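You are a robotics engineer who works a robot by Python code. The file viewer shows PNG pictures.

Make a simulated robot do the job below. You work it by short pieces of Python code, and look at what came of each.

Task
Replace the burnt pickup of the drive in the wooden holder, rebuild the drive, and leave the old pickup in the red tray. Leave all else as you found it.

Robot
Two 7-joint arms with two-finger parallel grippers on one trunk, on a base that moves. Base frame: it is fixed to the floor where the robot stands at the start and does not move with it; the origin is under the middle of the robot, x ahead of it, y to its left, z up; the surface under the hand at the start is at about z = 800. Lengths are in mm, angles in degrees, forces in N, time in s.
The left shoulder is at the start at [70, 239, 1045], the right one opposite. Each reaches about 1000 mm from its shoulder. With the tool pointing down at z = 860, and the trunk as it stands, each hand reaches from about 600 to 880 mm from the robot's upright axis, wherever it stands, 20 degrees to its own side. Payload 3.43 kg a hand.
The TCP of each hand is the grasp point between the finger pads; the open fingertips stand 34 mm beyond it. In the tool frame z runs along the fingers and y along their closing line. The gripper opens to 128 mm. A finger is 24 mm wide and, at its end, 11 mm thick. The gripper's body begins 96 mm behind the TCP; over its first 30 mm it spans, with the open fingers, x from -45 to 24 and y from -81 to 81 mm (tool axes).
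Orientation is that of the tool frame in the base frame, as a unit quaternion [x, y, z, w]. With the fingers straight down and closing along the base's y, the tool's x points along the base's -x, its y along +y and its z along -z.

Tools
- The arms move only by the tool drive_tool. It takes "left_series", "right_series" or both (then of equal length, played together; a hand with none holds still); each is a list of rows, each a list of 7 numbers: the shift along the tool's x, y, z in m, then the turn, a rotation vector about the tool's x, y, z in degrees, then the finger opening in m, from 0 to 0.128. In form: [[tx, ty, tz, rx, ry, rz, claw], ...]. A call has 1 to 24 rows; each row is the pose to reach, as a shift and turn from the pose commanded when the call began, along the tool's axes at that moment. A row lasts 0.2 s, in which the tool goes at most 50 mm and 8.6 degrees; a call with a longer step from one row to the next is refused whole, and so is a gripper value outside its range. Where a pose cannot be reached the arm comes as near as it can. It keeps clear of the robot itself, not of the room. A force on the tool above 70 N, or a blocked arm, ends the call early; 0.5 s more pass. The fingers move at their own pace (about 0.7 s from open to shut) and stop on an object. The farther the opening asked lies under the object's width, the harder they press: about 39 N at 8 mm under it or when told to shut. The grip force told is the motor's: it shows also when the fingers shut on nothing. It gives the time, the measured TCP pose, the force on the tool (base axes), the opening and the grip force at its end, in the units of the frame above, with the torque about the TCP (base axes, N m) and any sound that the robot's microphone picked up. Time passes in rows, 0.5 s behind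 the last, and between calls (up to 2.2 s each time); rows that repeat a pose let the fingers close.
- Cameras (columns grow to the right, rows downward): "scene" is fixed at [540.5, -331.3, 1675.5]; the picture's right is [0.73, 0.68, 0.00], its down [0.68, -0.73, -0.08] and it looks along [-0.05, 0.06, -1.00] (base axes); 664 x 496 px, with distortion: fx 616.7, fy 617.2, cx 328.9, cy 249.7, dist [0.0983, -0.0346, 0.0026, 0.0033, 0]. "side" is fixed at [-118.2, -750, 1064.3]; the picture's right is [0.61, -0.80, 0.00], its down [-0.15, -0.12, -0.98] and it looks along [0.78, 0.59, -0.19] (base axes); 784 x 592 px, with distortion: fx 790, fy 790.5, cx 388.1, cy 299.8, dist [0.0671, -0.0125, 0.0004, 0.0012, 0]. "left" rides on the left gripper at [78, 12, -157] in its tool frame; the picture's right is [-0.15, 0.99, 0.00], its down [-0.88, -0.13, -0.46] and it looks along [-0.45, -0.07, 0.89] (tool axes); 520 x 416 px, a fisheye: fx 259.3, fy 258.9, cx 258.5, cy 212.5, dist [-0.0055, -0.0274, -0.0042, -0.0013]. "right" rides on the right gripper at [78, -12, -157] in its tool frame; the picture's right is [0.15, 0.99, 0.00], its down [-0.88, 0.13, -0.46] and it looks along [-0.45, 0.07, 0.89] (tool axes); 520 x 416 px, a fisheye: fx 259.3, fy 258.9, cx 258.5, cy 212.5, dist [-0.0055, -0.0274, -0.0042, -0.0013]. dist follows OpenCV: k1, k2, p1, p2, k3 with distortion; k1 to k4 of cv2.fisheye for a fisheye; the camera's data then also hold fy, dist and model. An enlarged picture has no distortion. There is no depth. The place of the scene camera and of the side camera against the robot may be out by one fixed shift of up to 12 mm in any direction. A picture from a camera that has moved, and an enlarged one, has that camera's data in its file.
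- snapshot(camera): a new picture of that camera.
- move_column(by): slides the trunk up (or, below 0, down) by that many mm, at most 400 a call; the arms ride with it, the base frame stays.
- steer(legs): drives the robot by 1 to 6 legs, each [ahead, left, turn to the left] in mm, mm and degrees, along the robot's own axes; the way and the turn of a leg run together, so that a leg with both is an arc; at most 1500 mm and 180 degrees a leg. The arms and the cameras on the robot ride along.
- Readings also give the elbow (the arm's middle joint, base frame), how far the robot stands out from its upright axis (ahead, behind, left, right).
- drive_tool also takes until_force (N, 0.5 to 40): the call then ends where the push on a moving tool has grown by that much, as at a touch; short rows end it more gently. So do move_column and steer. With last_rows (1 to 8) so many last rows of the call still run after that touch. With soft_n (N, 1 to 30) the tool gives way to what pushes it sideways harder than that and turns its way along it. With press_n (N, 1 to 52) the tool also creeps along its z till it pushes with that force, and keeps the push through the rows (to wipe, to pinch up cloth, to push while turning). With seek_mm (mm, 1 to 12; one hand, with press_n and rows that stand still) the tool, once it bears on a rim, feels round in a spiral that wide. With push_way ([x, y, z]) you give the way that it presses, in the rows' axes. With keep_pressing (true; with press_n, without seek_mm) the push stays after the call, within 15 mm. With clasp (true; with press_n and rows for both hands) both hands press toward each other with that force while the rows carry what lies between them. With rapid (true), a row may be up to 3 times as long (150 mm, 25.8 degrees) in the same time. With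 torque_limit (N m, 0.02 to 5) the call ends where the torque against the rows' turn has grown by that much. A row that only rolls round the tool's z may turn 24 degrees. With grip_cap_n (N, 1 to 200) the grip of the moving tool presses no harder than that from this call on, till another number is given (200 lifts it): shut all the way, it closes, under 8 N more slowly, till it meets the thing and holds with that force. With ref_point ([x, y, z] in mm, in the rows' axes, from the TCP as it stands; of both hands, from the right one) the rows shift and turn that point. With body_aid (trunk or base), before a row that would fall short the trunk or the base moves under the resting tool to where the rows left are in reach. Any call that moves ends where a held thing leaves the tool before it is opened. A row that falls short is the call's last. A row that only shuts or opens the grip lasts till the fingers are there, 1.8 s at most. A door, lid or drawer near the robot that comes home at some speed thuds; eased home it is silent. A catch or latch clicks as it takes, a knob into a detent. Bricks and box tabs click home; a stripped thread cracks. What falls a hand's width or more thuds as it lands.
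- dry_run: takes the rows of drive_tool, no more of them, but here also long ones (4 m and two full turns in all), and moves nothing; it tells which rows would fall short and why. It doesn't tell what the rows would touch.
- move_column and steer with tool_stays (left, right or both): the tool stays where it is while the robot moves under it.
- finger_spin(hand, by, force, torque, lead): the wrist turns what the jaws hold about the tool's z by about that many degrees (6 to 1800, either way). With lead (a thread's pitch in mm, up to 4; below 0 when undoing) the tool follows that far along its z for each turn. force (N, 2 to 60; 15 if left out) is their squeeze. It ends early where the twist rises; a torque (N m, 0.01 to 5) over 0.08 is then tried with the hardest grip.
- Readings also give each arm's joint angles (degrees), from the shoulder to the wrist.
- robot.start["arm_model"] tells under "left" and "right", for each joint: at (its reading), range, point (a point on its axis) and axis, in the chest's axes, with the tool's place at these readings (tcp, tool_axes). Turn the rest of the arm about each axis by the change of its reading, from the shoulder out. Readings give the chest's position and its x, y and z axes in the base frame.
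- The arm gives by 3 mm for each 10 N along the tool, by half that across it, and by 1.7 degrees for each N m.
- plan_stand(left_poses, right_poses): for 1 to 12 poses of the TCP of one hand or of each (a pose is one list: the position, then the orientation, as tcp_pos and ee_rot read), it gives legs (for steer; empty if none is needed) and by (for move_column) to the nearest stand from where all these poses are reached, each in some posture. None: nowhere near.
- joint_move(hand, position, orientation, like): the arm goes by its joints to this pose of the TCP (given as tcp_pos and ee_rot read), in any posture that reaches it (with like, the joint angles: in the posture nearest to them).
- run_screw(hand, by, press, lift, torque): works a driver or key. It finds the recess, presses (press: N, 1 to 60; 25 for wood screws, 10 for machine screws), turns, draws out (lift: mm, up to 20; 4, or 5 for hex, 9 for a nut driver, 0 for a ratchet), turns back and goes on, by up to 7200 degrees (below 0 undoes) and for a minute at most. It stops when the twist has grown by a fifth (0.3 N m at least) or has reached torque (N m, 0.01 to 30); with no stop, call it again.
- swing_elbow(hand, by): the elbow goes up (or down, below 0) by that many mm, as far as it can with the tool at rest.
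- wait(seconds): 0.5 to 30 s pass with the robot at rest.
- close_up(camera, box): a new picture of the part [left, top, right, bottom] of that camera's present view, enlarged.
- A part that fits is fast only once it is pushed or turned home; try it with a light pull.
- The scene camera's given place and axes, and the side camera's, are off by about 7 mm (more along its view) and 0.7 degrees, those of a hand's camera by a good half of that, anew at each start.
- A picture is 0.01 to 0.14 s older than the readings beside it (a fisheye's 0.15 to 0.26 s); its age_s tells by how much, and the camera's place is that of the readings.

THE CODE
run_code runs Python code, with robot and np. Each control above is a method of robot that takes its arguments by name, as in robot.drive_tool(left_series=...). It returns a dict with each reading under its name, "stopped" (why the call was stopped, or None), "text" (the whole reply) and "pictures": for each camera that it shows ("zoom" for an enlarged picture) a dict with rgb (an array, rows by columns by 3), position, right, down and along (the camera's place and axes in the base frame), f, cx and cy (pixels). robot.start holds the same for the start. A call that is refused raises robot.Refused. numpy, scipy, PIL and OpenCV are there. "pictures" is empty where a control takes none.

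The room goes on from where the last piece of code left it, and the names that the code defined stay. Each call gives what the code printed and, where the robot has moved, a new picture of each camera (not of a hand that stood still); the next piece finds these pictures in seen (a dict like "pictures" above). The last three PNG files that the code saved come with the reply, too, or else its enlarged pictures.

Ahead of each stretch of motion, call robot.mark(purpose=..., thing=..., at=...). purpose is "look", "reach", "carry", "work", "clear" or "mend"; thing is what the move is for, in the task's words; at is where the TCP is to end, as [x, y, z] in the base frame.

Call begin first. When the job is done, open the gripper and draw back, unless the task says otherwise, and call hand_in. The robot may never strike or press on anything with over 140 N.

Request:
begin()

```text
The code runs in /workdir/runs/start0.
clock: 0.0
left_tcp_pos: [514.6, -95.0, 997.0]
left_ee_rot: [0.0, 1.0, 0.001, -0.002]
left_ft_force: [0.5, -0.5, 0.2]
left_torque: [0.04, -0.01, 0.02]
left_grip_width: 128.0
left_grip_force: 0.0
left_joint angles: [102.5, 3.4, -75.7, 91.8, -76.8, 104.2, -88.5]
left_elbow: [488.5, 233.7, 1147.8]
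right_tcp_pos: [308.4, -470.9, 947.3]
right_ee_rot: [-0.001, 1.0, 0.001, -0.002]
right_ft_force: [-0.3, 0.1, 0.1]
right_torque: [-0.03, 0.01, -0.01]
right_grip_width: 128.0
right_grip_force: 0.0
right_joint angles: [28.2, 117.7, -19.2, 136.2, -64.9, 80.5, -147.3]
right_elbow: [11.6, -626.3, 1228.0]
trunk travel left (down, up): [-525.0, 415.0]
robot x, y, heading: [-3.1, 3.3, 0.0]
stands out: [582.0, 299.0, 307.0, 714.0]
chest position: [2.0, -2.4, 1045.6]
chest axes: [[1.0, 0.0, -0.0028], [0.0, 1.0, 0.0021], [0.0028, -0.0021, 1.0]]
at 0 s; pictures: scene, right, left, side
```

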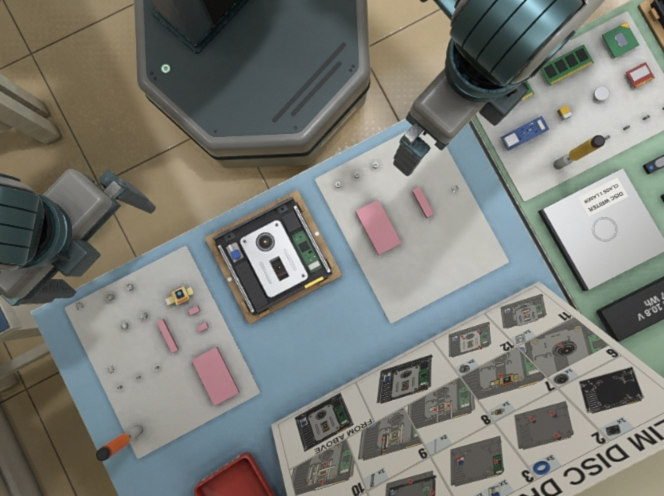

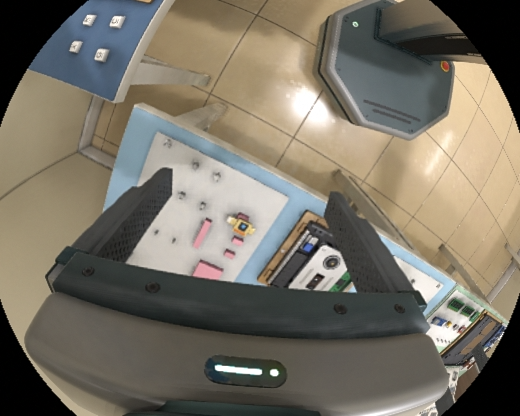

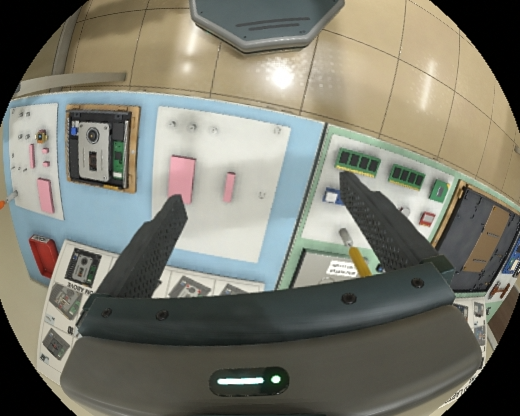

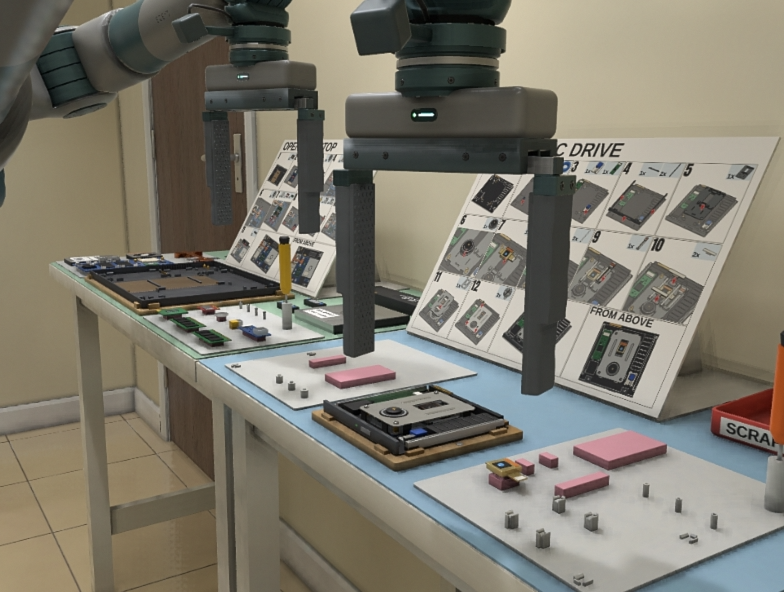

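```python
import numpy as np
from PIL import Image
import json
print(robot.start.keys())
for k,v in robot.start['pictures'].items():
    print(k,{a:(b if a!='rgb' else b.shape) for a,b in v.items()})
print(robot.start['arm_model'])
def cu(cam,box,name):
    r=robot.close_up(camera=cam,box=box)
    p=r['pictures']['zoom']
    Image.fromarray(p['rgb']).save(name+'.png')
    return p
p=cu('scene',[200,180,350,330],'a')
print({a:(b if a!='rgb' else b.shape) for a,b in p.items()})
p=cu('side',[400,130,784,420],'b')
p=cu('scene',[270,270,664,496],'c')
```

```text
dict_keys(['stopped', 'text', 'clock', 'left_tcp_pos', 'left_ee_rot', 'left_ft_force', 'left_torque', 'left_grip_width', 'left_grip_force', 'left_joint angles', 'left_elbow', 'right_tcp_pos', 'right_ee_rot', 'right_ft_force', 'right_torque', 'right_grip_width', 'right_grip_force', 'right_joint angles', 'right_elbow', 'trunk travel left (down, up)', 'robot x, y, heading', 'stands out', 'chest position', 'chest axes', 'pictures', 'arm_model'])
scene {'position': array([ 540.5, -331.3, 1675.5]), 'right': array([0.732 , 0.6813, 0.    ]), 'down': array([ 0.6792, -0.7296, -0.0801]), 'along': array([-0.0545,  0.0586, -0.9968]), 'f': 616.7, 'cx': 328.9, 'cy': 249.7, 'fy': 617.2, 'dist': array([ 0.0983, -0.0346,  0.0026,  0.0033,  0.    ]), 'model': 'radial', 'age_s': 0.102, 'rgb': (496, 664, 3)}
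right {'position': array([ 231.1, -482.6, 1103.5]), 'right': array([-1.482e-01,  9.889e-01, -6.000e-04]), 'down': array([0.8805, 0.1323, 0.4552]), 'along': array([ 0.4502,  0.067 , -0.8904]), 'f': 259.3, 'cx': 258.5, 'cy': 212.5, 'fy': 258.9, 'dist': array([-0.0055, -0.0274, -0.0042, -0.0013]), 'model': 'fisheye', 'age_s': 0.191, 'rgb': (416, 520, 3)}
left {'position': array([ 436.3,  -83.6, 1155.2]), 'right': array([1.460e-01, 9.893e-01, 1.000e-04]), 'down': array([ 0.8808, -0.13  ,  0.4551]), 'along': array([ 0.4502, -0.0663, -0.8904]), 'f': 259.3, 'cx': 258.5, 'cy': 212.5, 'fy': 258.9, 'dist': array([-0.0055, -0.0274, -0.0042, -0.0013]), 'model': 'fisheye', 'age_s': 0.189, 'rgb': (416, 520, 3)}
side {'position': array([-118.2, -750. , 1064.3]), 'right': array([ 0.6065, -0.7951,  0.    ]), 'down': array([-0.1546, -0.1179, -0.9809]), 'along': array([ 0.7799,  0.5949, -0.1945]), 'f': 790.0, 'cx': 388.1, 'cy': 299.8, 'fy': 790.5, 'dist': array([ 0.0671, -0.0125,  0.0004,  0.0012,  0.    ]), 'model': 'radial', 'age_s': 0.089, 'rgb': (592, 784, 3)}
{'left': {'at': [102.48, 3.43, -75.73, 91.76, -76.78, 104.2, -88.46], 'range': [[-66.0, 170.0], [-23.0, 147.0], [-147.0, 147.0], [2.0, 144.0], [-164.0, 164.0], [-115.0, 115.0], [-172.0, 172.0]], 'point': [[67.0, 165.5, 0.2], [67.0, 241.7, 0.0], [192.2, 249.4, 28.1], [484.4, 235.9, 101.9], [513.2, 132.7, 136.0], [507.0, -89.0, 192.9], [507.2, -89.2, 137.9]], 'axis': [[0.0, -1.0, 0.0021], [-0.2189, 0.0021, 0.9758], [-0.974, -0.0603, -0.2183], [0.2265, -0.248, -0.9419], [0.0273, 0.9683, -0.2484], [0.9996, -0.027, 0.0047], [-0.0046, 0.0034, 1.0]], 'slides': [False, False, False, False, False, False, False], 'tcp': [508.1, -89.8, -43.1], 'tool_axes': [[-1.0, 0.0, -0.0046], [0.0, 1.0, -0.0034], [0.0046, -0.0034, -1.0]]}, 'right': {'at':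 [28.18, 117.66, -19.24, 136.16, -64.93, 80.47, -147.33], 'range': [[-66.0, 170.0], [-23.0, 147.0], [-147.0, 147.0], [2.0, 144.0], [-164.0, 164.0], [-115.0, 115.0], [-172.0, 172.0]], 'point': [[67.0, -161.1, 0.9], [67.0, -237.2, 1.1], [38.7, -350.9, 53.8], [4.2, -621.3, 183.2], [111.5, -587.5, 179.4], [301.6, -465.6, 142.0], [301.9, -465.8, 87.0]], 'axis': [[0.0, -1.0, 0.0021], [-0.8801, -0.001, -0.4747], [-0.2204, -0.8848, 0.4105], [-0.1071, 0.4402, 0.8915], [0.8306, 0.5325, -0.1632], [-0.5404, 0.8414, -0.005], [0.0047, -0.003, -1.0]], 'slides': [False, False, False, False, False, False, False], 'tcp': [302.8, -466.3, -94.0], 'tool_axes': [[-1.0, -0.0007, -0.0047], [-0.0007, 1.0, -0.003], [0.0047, -0.003, -1.0]]}}
{'position': array([ 540.5, -331.3, 1675.5]), 'right': array([0.732 , 0.6813, 0.    ]), 'down': array([ 0.6792, -0.7296, -0.0801]), 'along': array([-0.0545,  0.0586, -0.9968]), 'f': 2052.3, 'cx': 510.8, 'cy': 231.7, 'age_s': 0.102, 'rgb': (498, 664, 3)}
at 0 s; pictures: a.png, b.png, c.png
```

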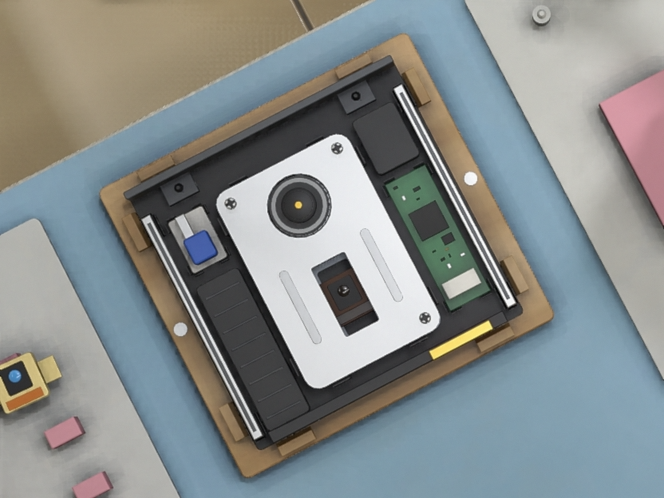

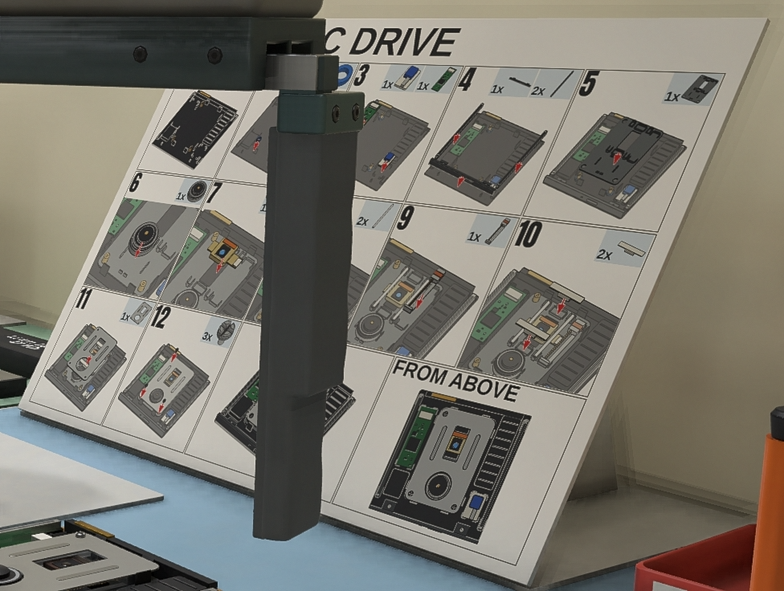

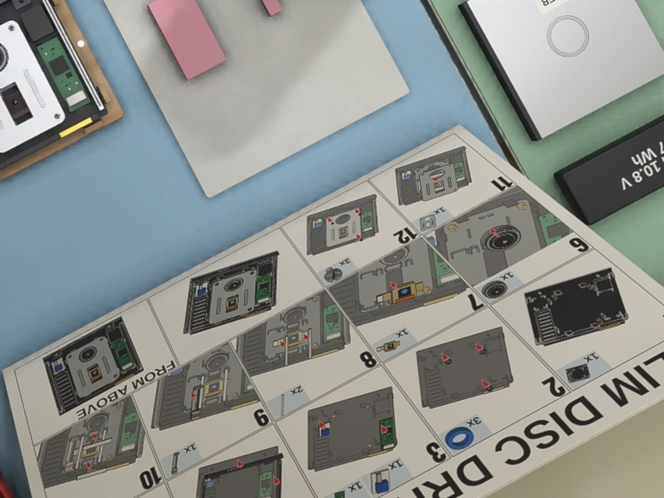

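```python
def cur(cam,box,name,rot=0,scale=1.5):
    r=robot.close_up(camera=cam,box=box)
    p=r['pictures']['zoom']
    im=Image.fromarray(p['rgb'])
    im=im.resize((int(im.width*scale),int(im.height*scale)),Image.LANCZOS)
    if rot: im=im.rotate(rot,expand=True,resample=Image.BICUBIC)
    im.save(name+'.png')
    return p
cur('scene',[455,360,545,430],'a',180)
cur('scene',[400,370,490,440],'b',180)
cur('scene',[345,400,435,470],'c',180)
```

```text
at 0 s; pictures: a.png, b.png, c.png
```

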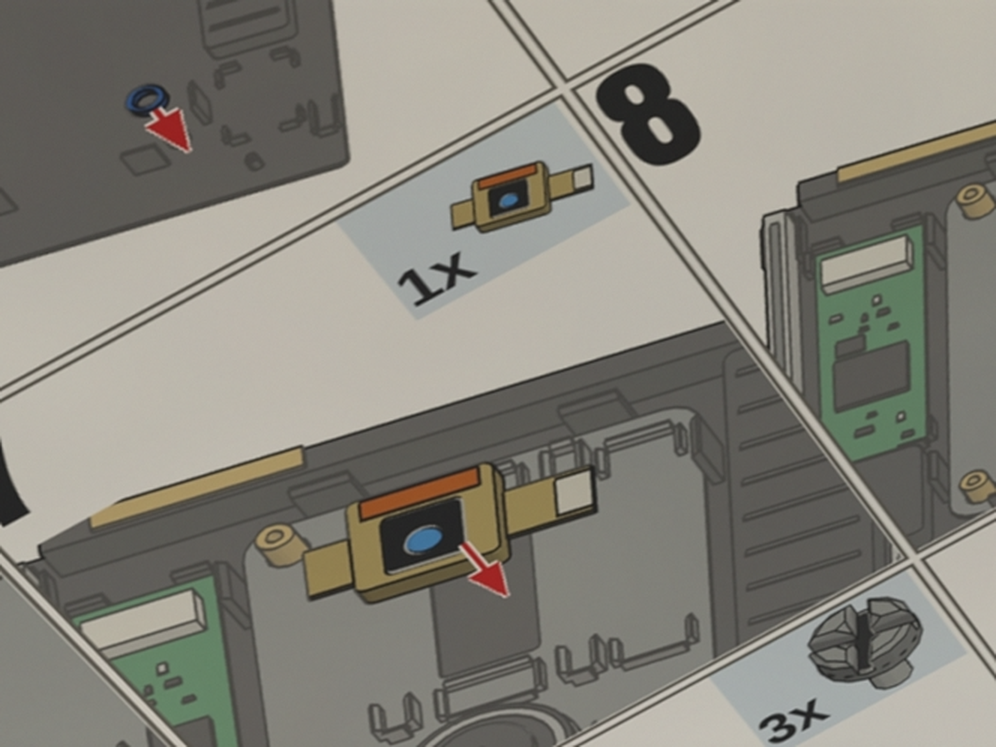

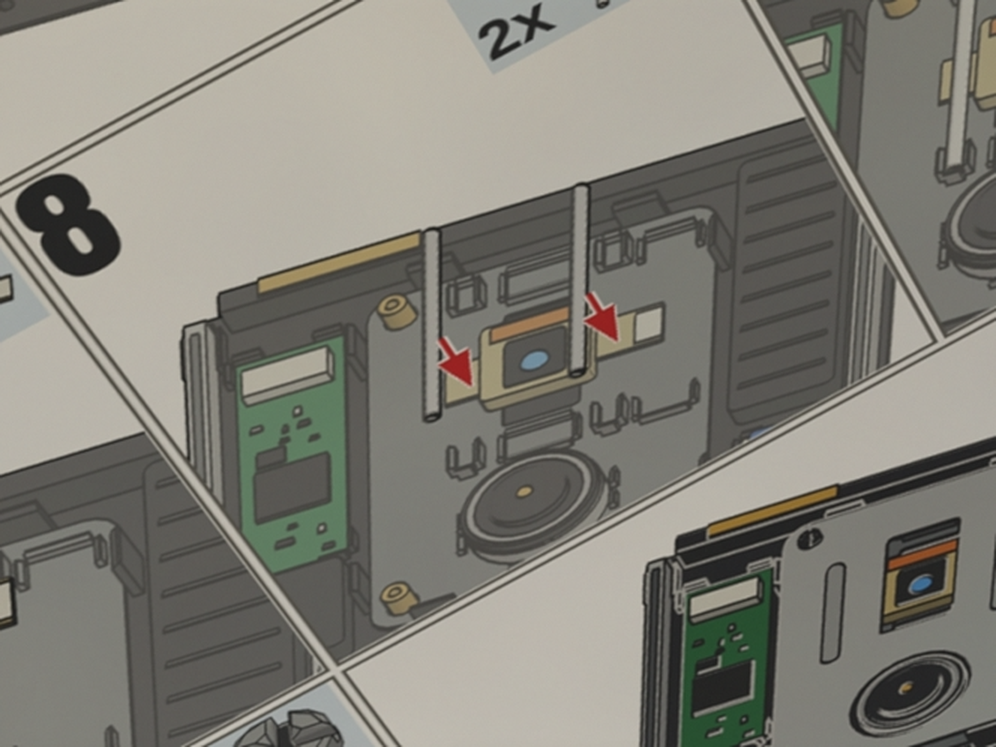

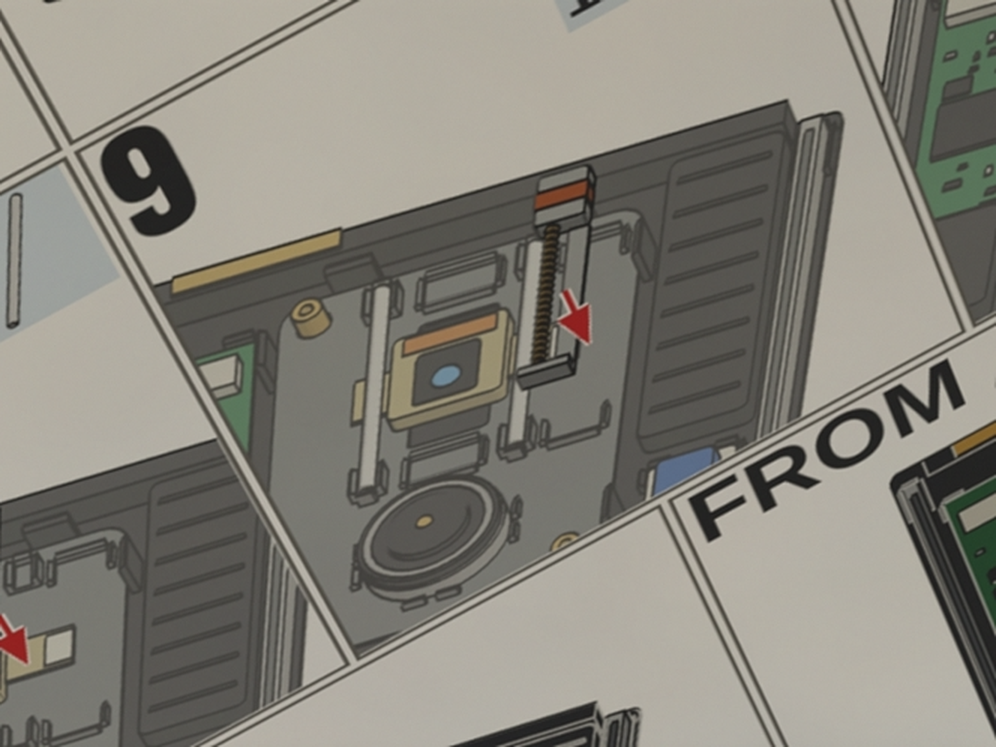

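```python
cur('side',[615,230,735,330],'a')
cur('side',[555,220,665,320],'b')
cur('side',[435,205,545,300],'c')
```

```text
at 0 s; pictures: a.png, b.png, c.png
```

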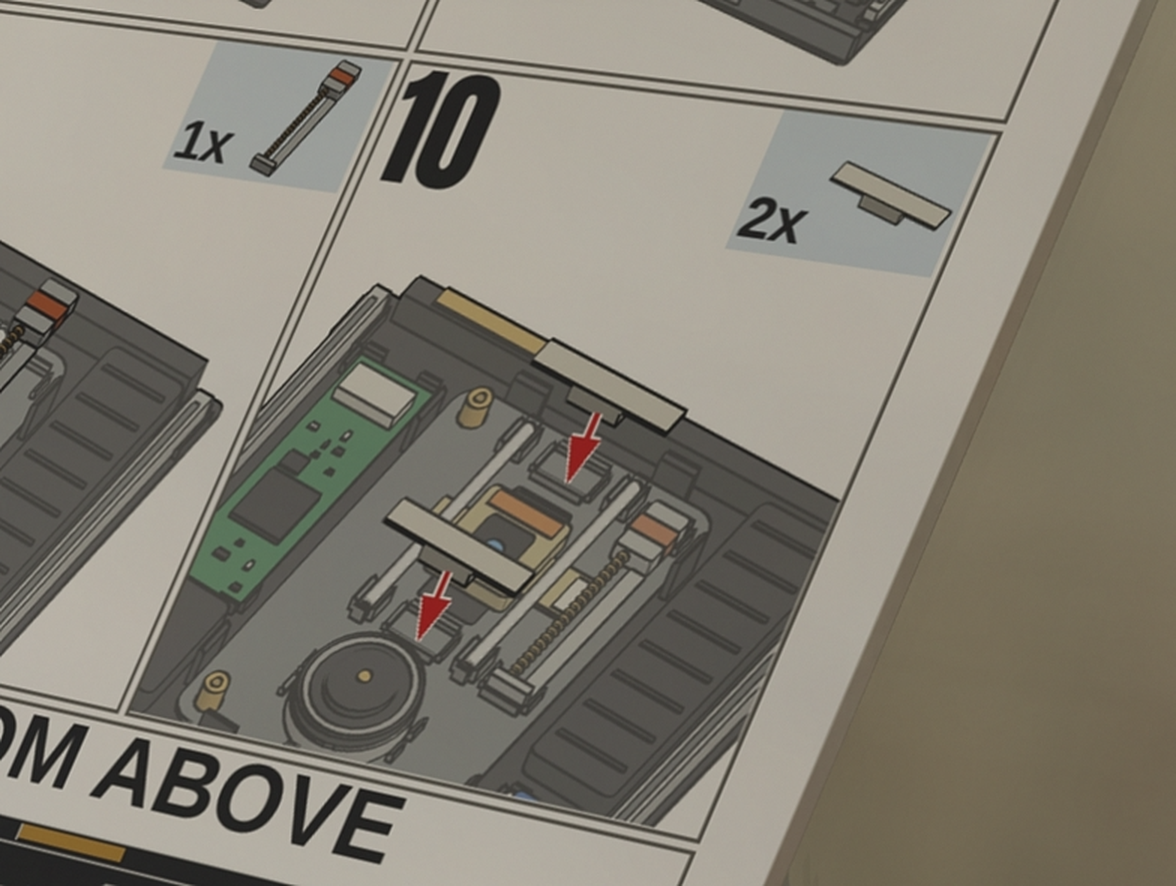

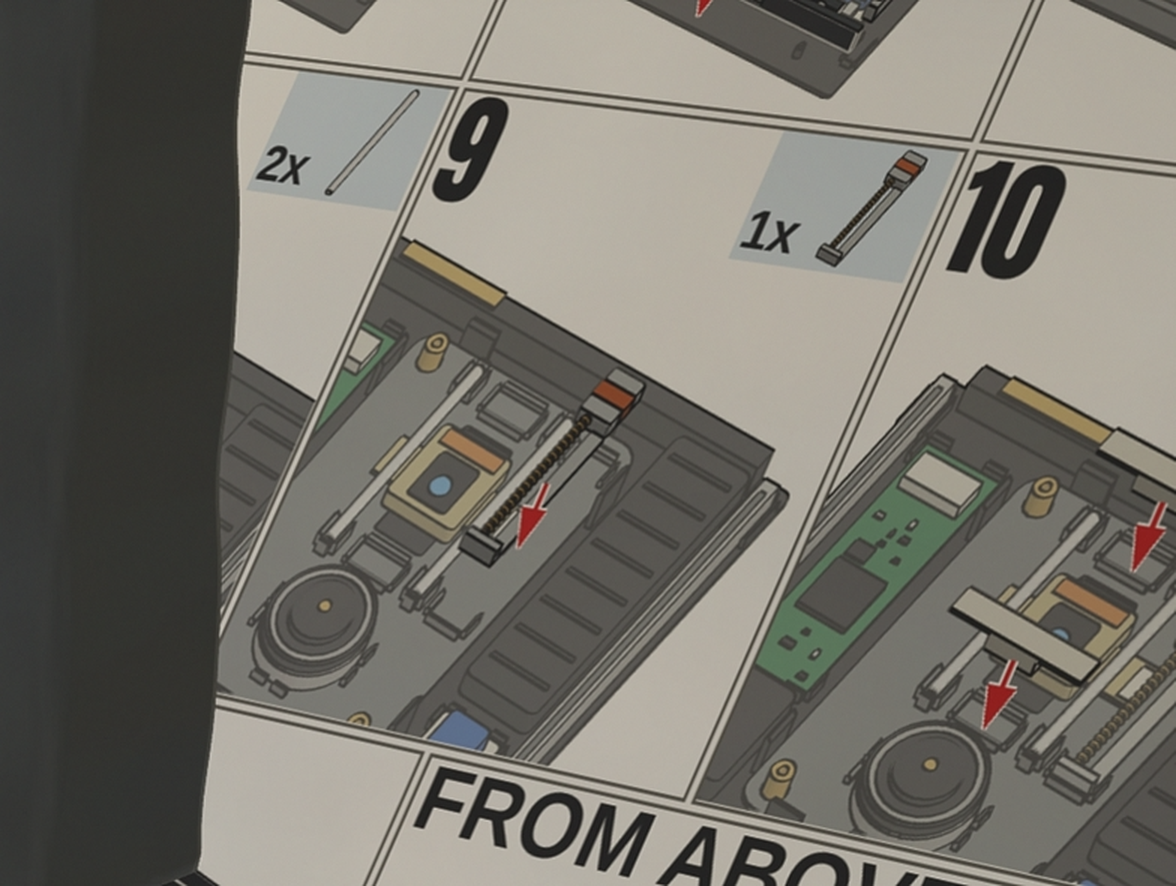

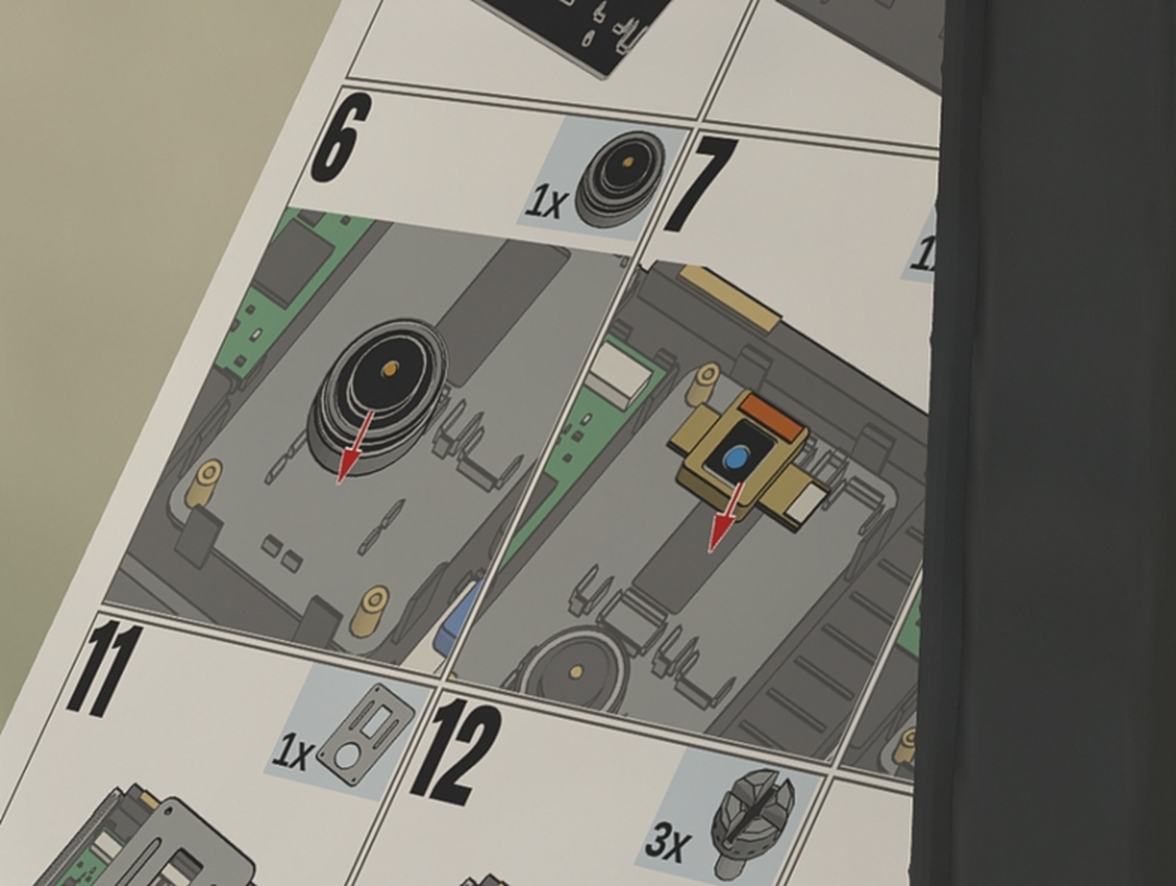

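```python
cur('scene',[60,240,270,470],'a')
cur('side',[470,420,784,592],'b')
cur('side',[220,320,480,420],'c')
```

```text
at 0 s; pictures: a.png, b.png, c.png
```

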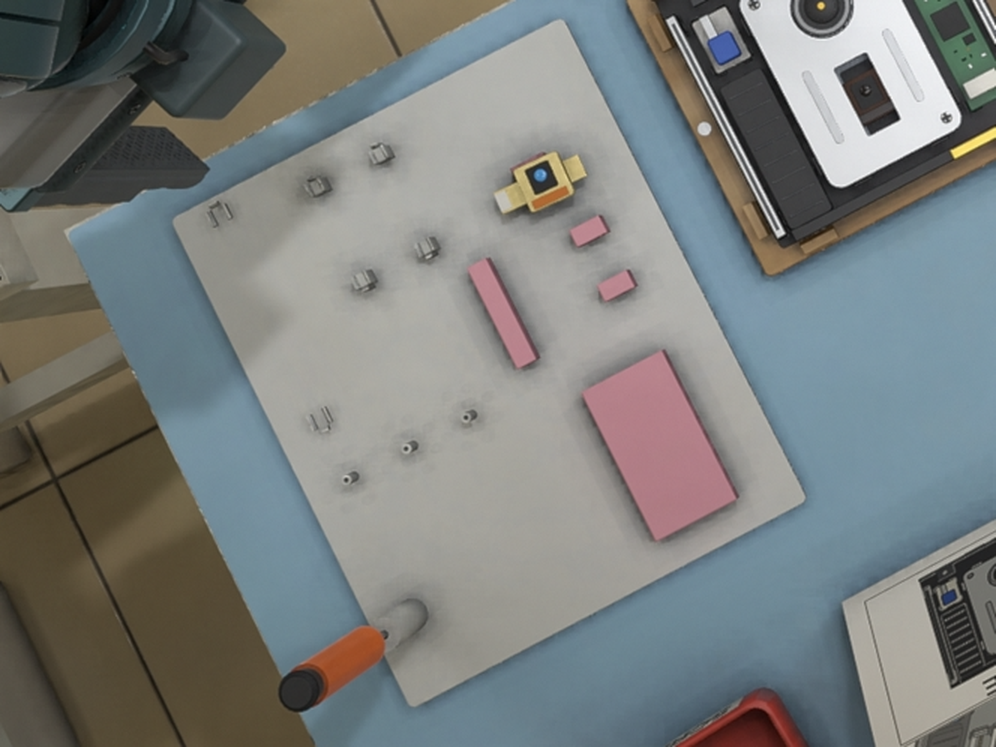

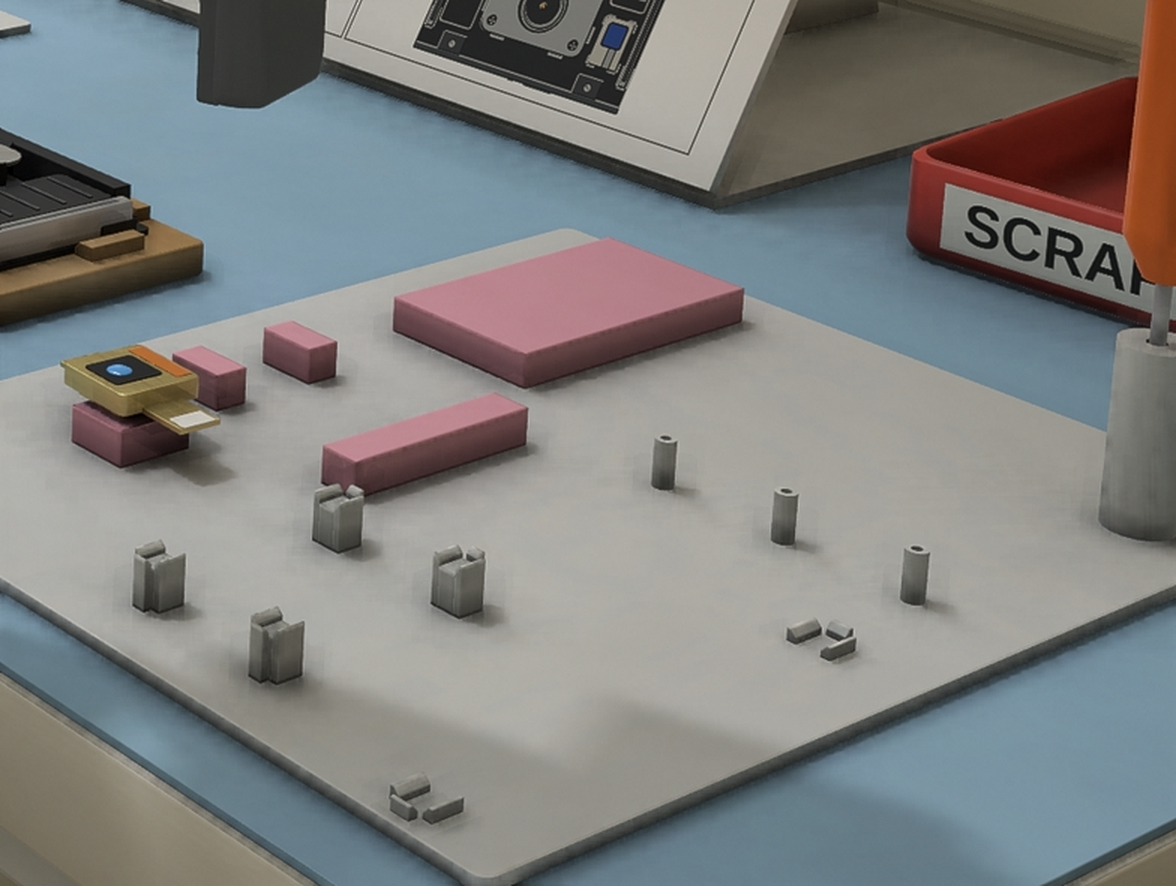

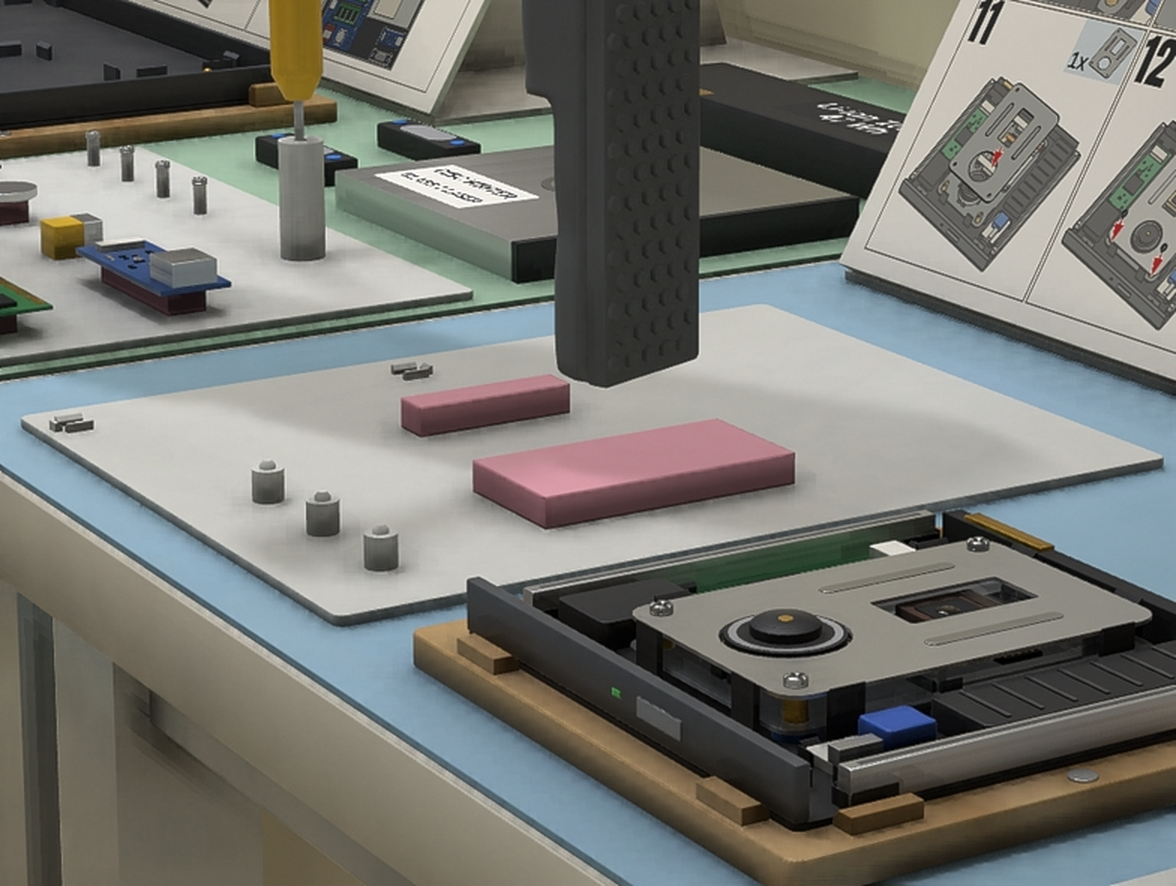

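```python
cur('side',[405,270,525,355],'a')
cur('side',[305,360,535,480],'b')
cur('scene',[310,120,520,330],'c')
```

```text
at 0 s; pictures: a.png, b.png, c.png
```

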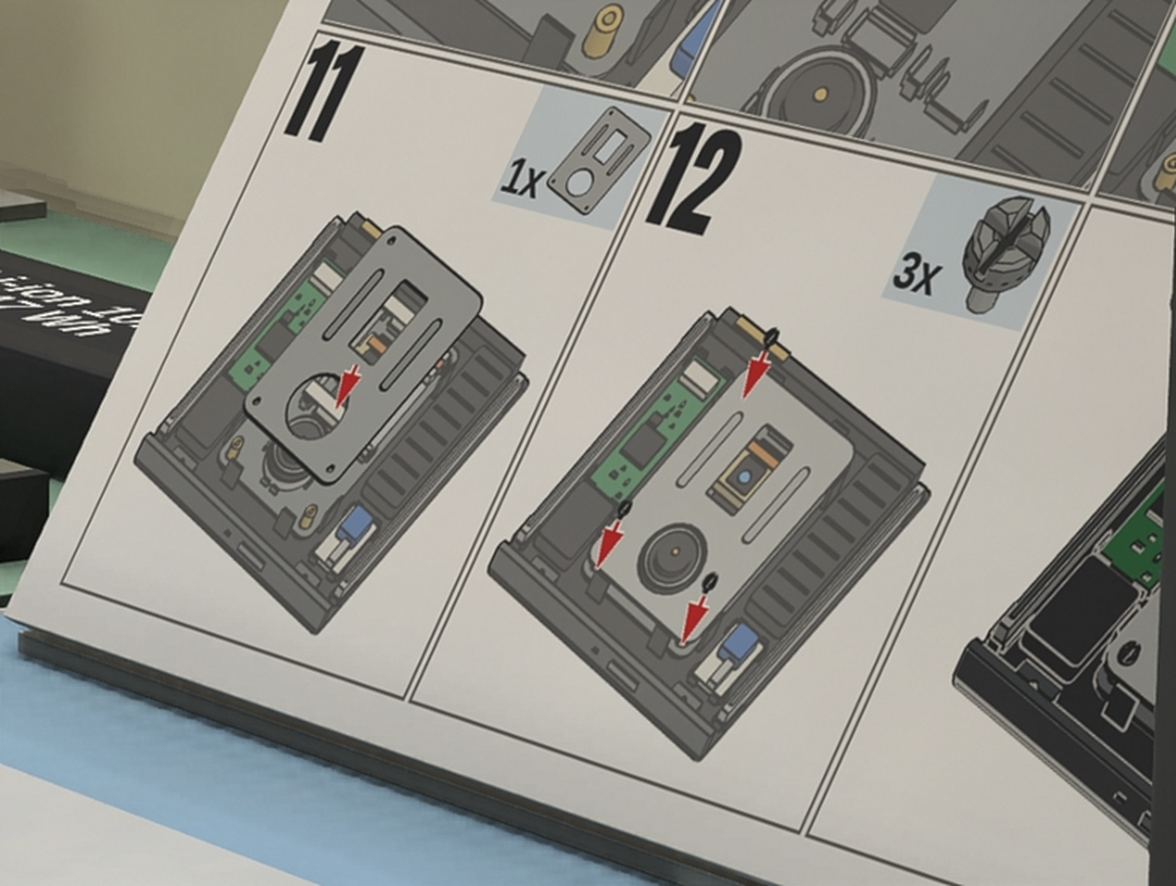

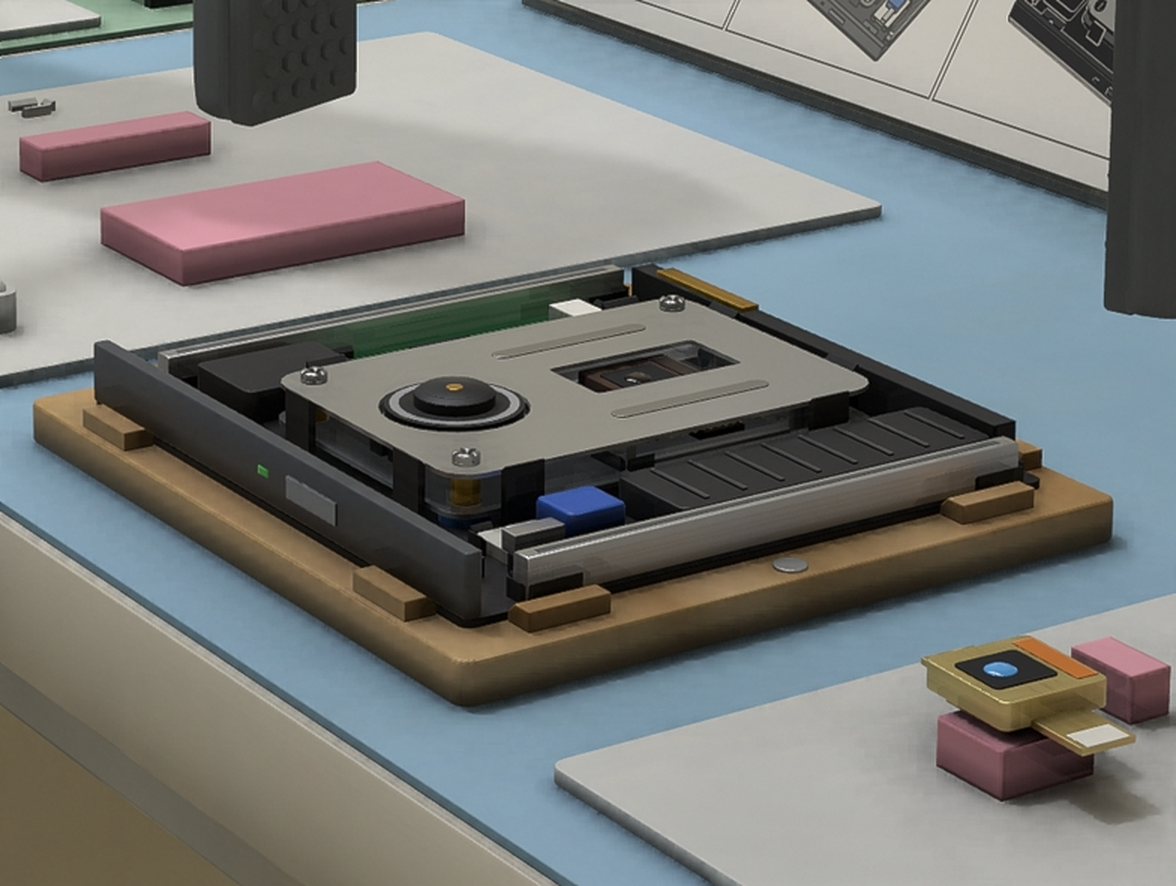

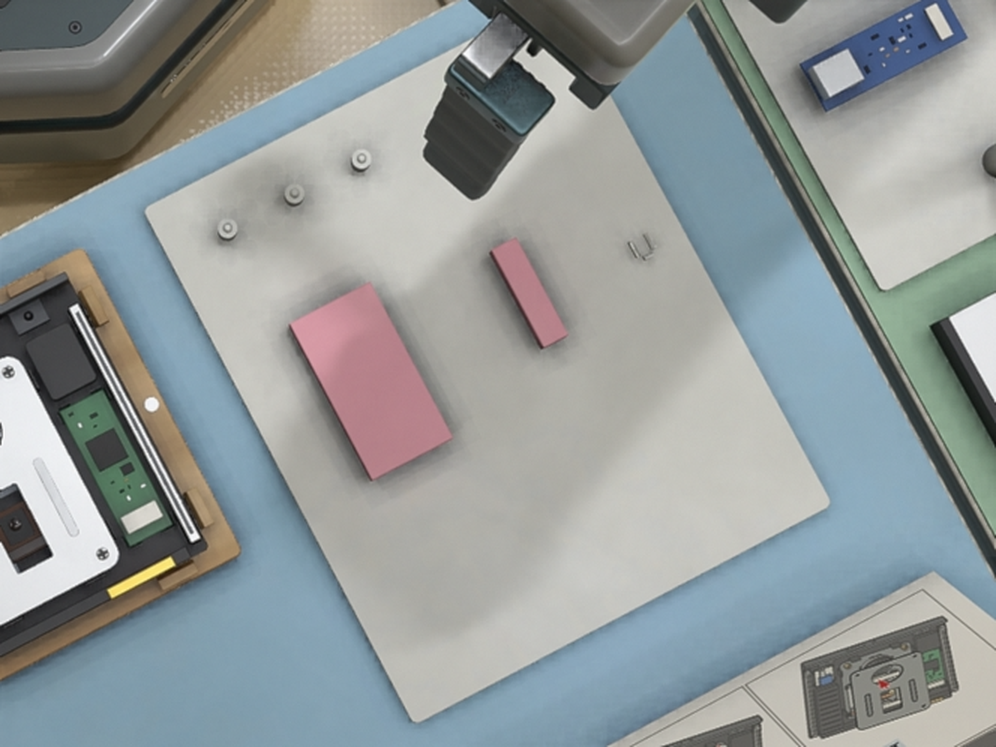

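```python
cur('side',[684,310,784,530],'a')
cur('scene',[80,410,160,475],'b')
cur('scene',[170,420,300,496],'c')
```

```text
at 0 s; pictures: a.png, b.png, c.png
```

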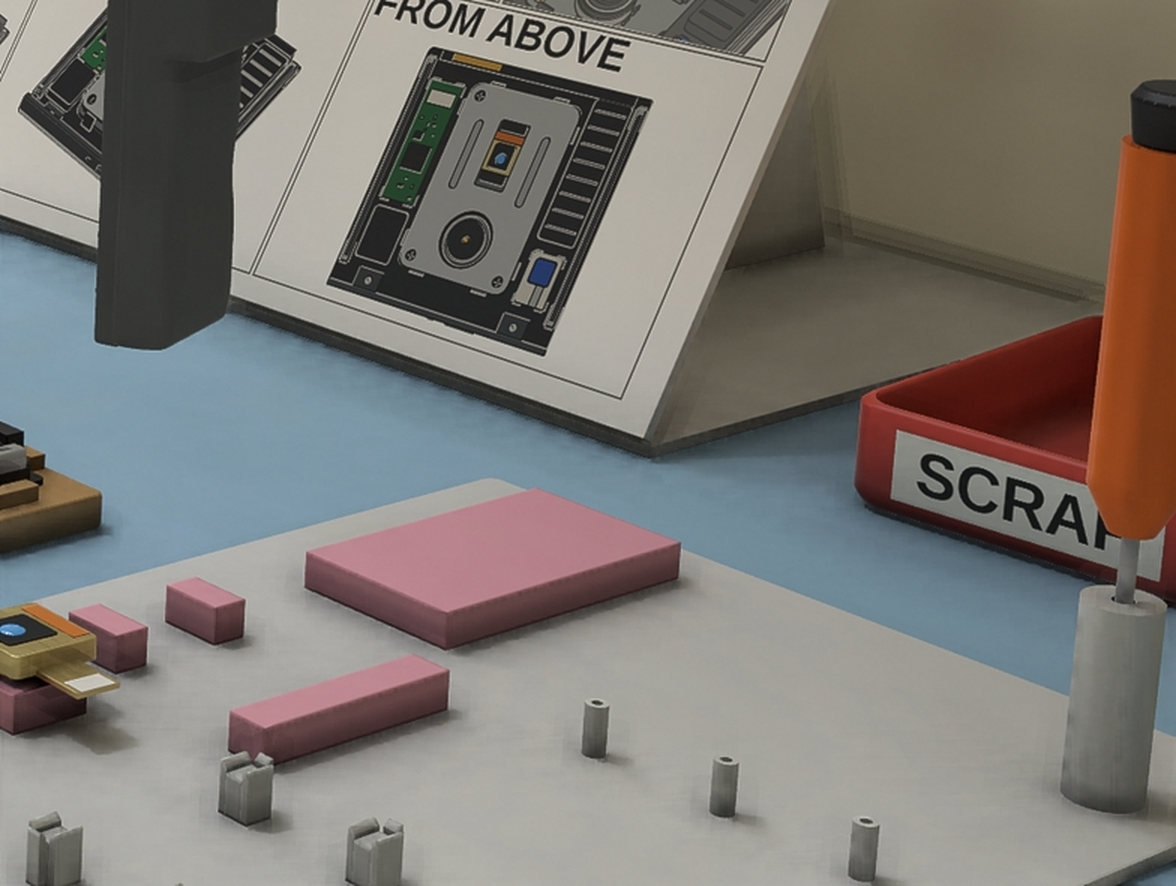

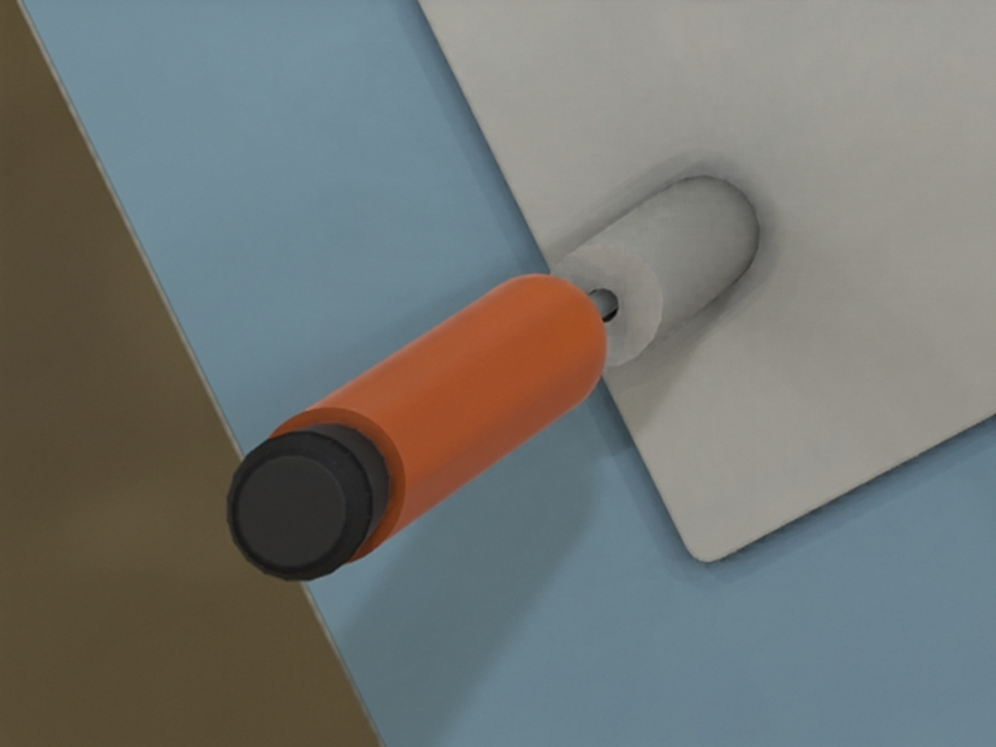

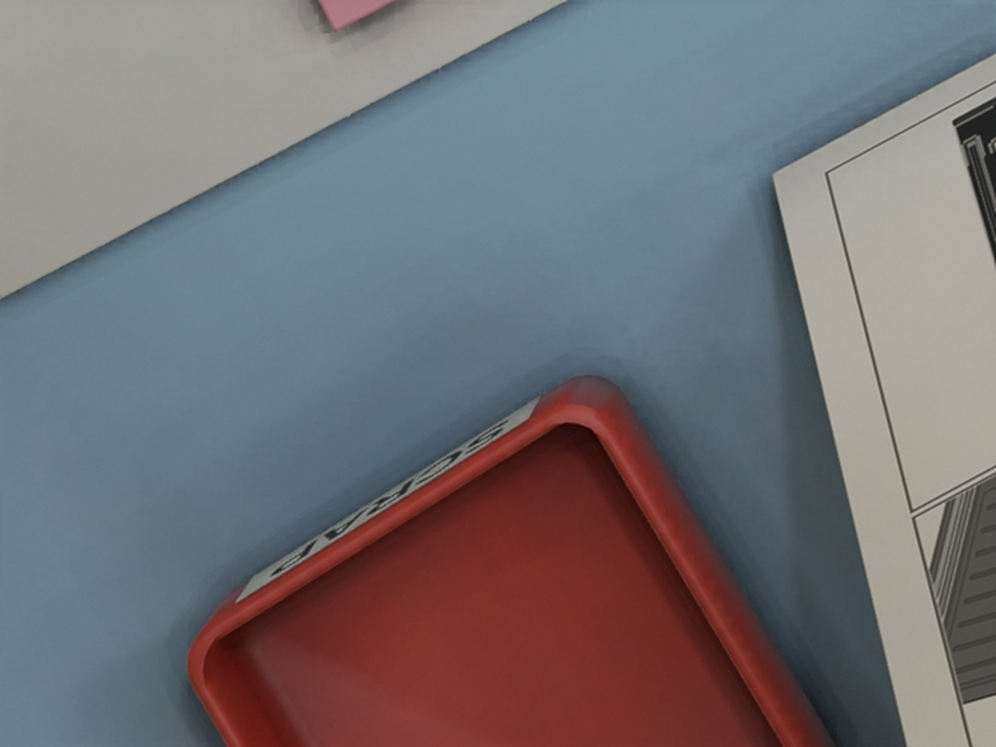

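```python
lib = r'''
import numpy as np, cv2, pickle
from PIL import Image, ImageDraw
from scipy.spatial.transform import Rotation as Rot
from scipy.optimize import least_squares
np.set_printoptions(precision=2,suppress=True,linewidth=150)
def camR(p):
    R=np.array([p['right'],p['down'],p['along']],float).T
    u,s,vt=np.linalg.svd(R); return u@vt
def ray_cam(p,u,v):
    fy=p.get('fy',p['f'])
    m=p.get('model',None)
    K=np.array([[p['f'],0,p['cx']],[0,fy,p['cy']],[0,0,1.]])
    pt=np.array([[[u,v]]],float)
    if m=='fisheye':
        x,y=cv2.fisheye.undistortPoints(pt,K,np.array(p['dist'],float))[0,0]
    elif m=='radial':
        x,y=cv2.undistortPoints(pt,K,np.array(p['dist'],float))[0,0]
    else:
        x,y=(u-p['cx'])/p['f'],(v-p['cy'])/fy
    d=np.array([x,y,1.]); return d/np.linalg.norm(d)
def proj_cam(p,c):
    c=np.atleast_2d(c).astype(float)
    fy=p.get('fy',p['f']); m=p.get('model',None)
    K=np.array([[p['f'],0,p['cx']],[0,fy,p['cy']],[0,0,1.]])
    if m=='fisheye':
        return cv2.fisheye.projectPoints(c[None],np.zeros(3),np.zeros(3),K,np.array(p['dist'],float))[0][0]
    if m=='radial':
        return cv2.projectPoints(c,np.zeros(3),np.zeros(3),K,np.array(p['dist'],float))[0][:,0]
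    return np.c_[p['f']*c[:,0]/c[:,2]+p['cx'],fy*c[:,1]/c[:,2]+p['cy']]
def ray0(p,u,v):
    return np.array(p['position'],float), camR(p)@ray_cam(p,u,v)
def hit(r,z):
    o,d=r; return o+d*(z-o[2])/d[2]
def tri(rays):
    A=np.zeros((3,3));b=np.zeros(3)
    for o,d in rays:
        M=np.eye(3)-np.outer(d,d);A+=M;b+=M@o
    x=np.linalg.solve(A,b)
    return x,[float(np.linalg.norm(np.cross(x-o,d))) for o,d in rays]
'''
open('lib.py','w').write(lib); exec(lib)
S=robot.start['pictures']
for n,uv in dict(spindle=(265.6,241.5),scrA=(245,241),scrB=(277,224),scrC=(303,275),driver=(136,431),tray=(235,485),pick=(179,295)).items():
    print(n,hit(ray0(S['scene'],*uv),815))
PIC={}
def zoom(cam,box,name,save=None):
    r=robot.close_up(camera=cam,box=[float(b) for b in box]); p=r['pictures']['zoom']; p['cam']=cam
    PIC[name]=p
    Image.fromarray(p['rgb']).save((save or name)+'.png'); return p
p=zoom('scene',[220,215,330.7,298],'s0a');print({a:(b if a!='rgb' else b.shape) for a,b in p.items()})
p=zoom('side',[350,365,480.7,463.5],'d0a');print({a:(b if a!='rgb' else b.shape) for a,b in p.items()})
p=zoom('left',[60,100,146.7,190],'l0a');print({a:(b if a!='rgb' else b.shape) for a,b in p.items()})
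```

```text
spindle [ 420.63 -332.69  815.  ]
scrA [ 399.04 -351.81  815.  ]
scrB [ 415.39 -303.88  815.  ]
scrC [ 491.07 -331.21  815.  ]
driver [ 469.4  -636.88  815.  ]
tray [ 615.86 -597.21  815.  ]
pick [ 384.09 -468.19  815.  ]
{'position': array([ 540.5, -331.3, 1675.5]), 'right': array([0.73, 0.68, 0.  ]), 'down': array([ 0.68, -0.73, -0.08]), 'along': array([-0.05,  0.06, -1.  ]), 'f': 3704.1, 'cx': 653.0, 'cy': 208.3, 'age_s': 0.102, 'rgb': (498, 664, 3), 'cam': 'scene'}
{'position': array([-118.2, -750. , 1064.3]), 'right': array([ 0.61, -0.8 ,  0.  ]), 'down': array([-0.15, -0.12, -0.98]), 'along': array([ 0.78,  0.59, -0.19]), 'f': 4745.9, 'cx': 228.8, 'cy': -389.6, 'age_s': 0.089, 'rgb': (591, 784, 3), 'cam': 'side'}
{'position': array([ 436.3,  -83.6, 1155.2]), 'right': array([0.15, 0.99, 0.  ]), 'down': array([ 0.88, -0.13,  0.46]), 'along': array([ 0.45, -0.07, -0.89]), 'f': 810.9, 'cx': 894.9, 'cy': 551.6, 'age_s': 0.189, 'rgb': (520, 520, 3), 'cam': 'left'}
at 0 s; pictures: s0a.png, d0a.png, l0a.png
```

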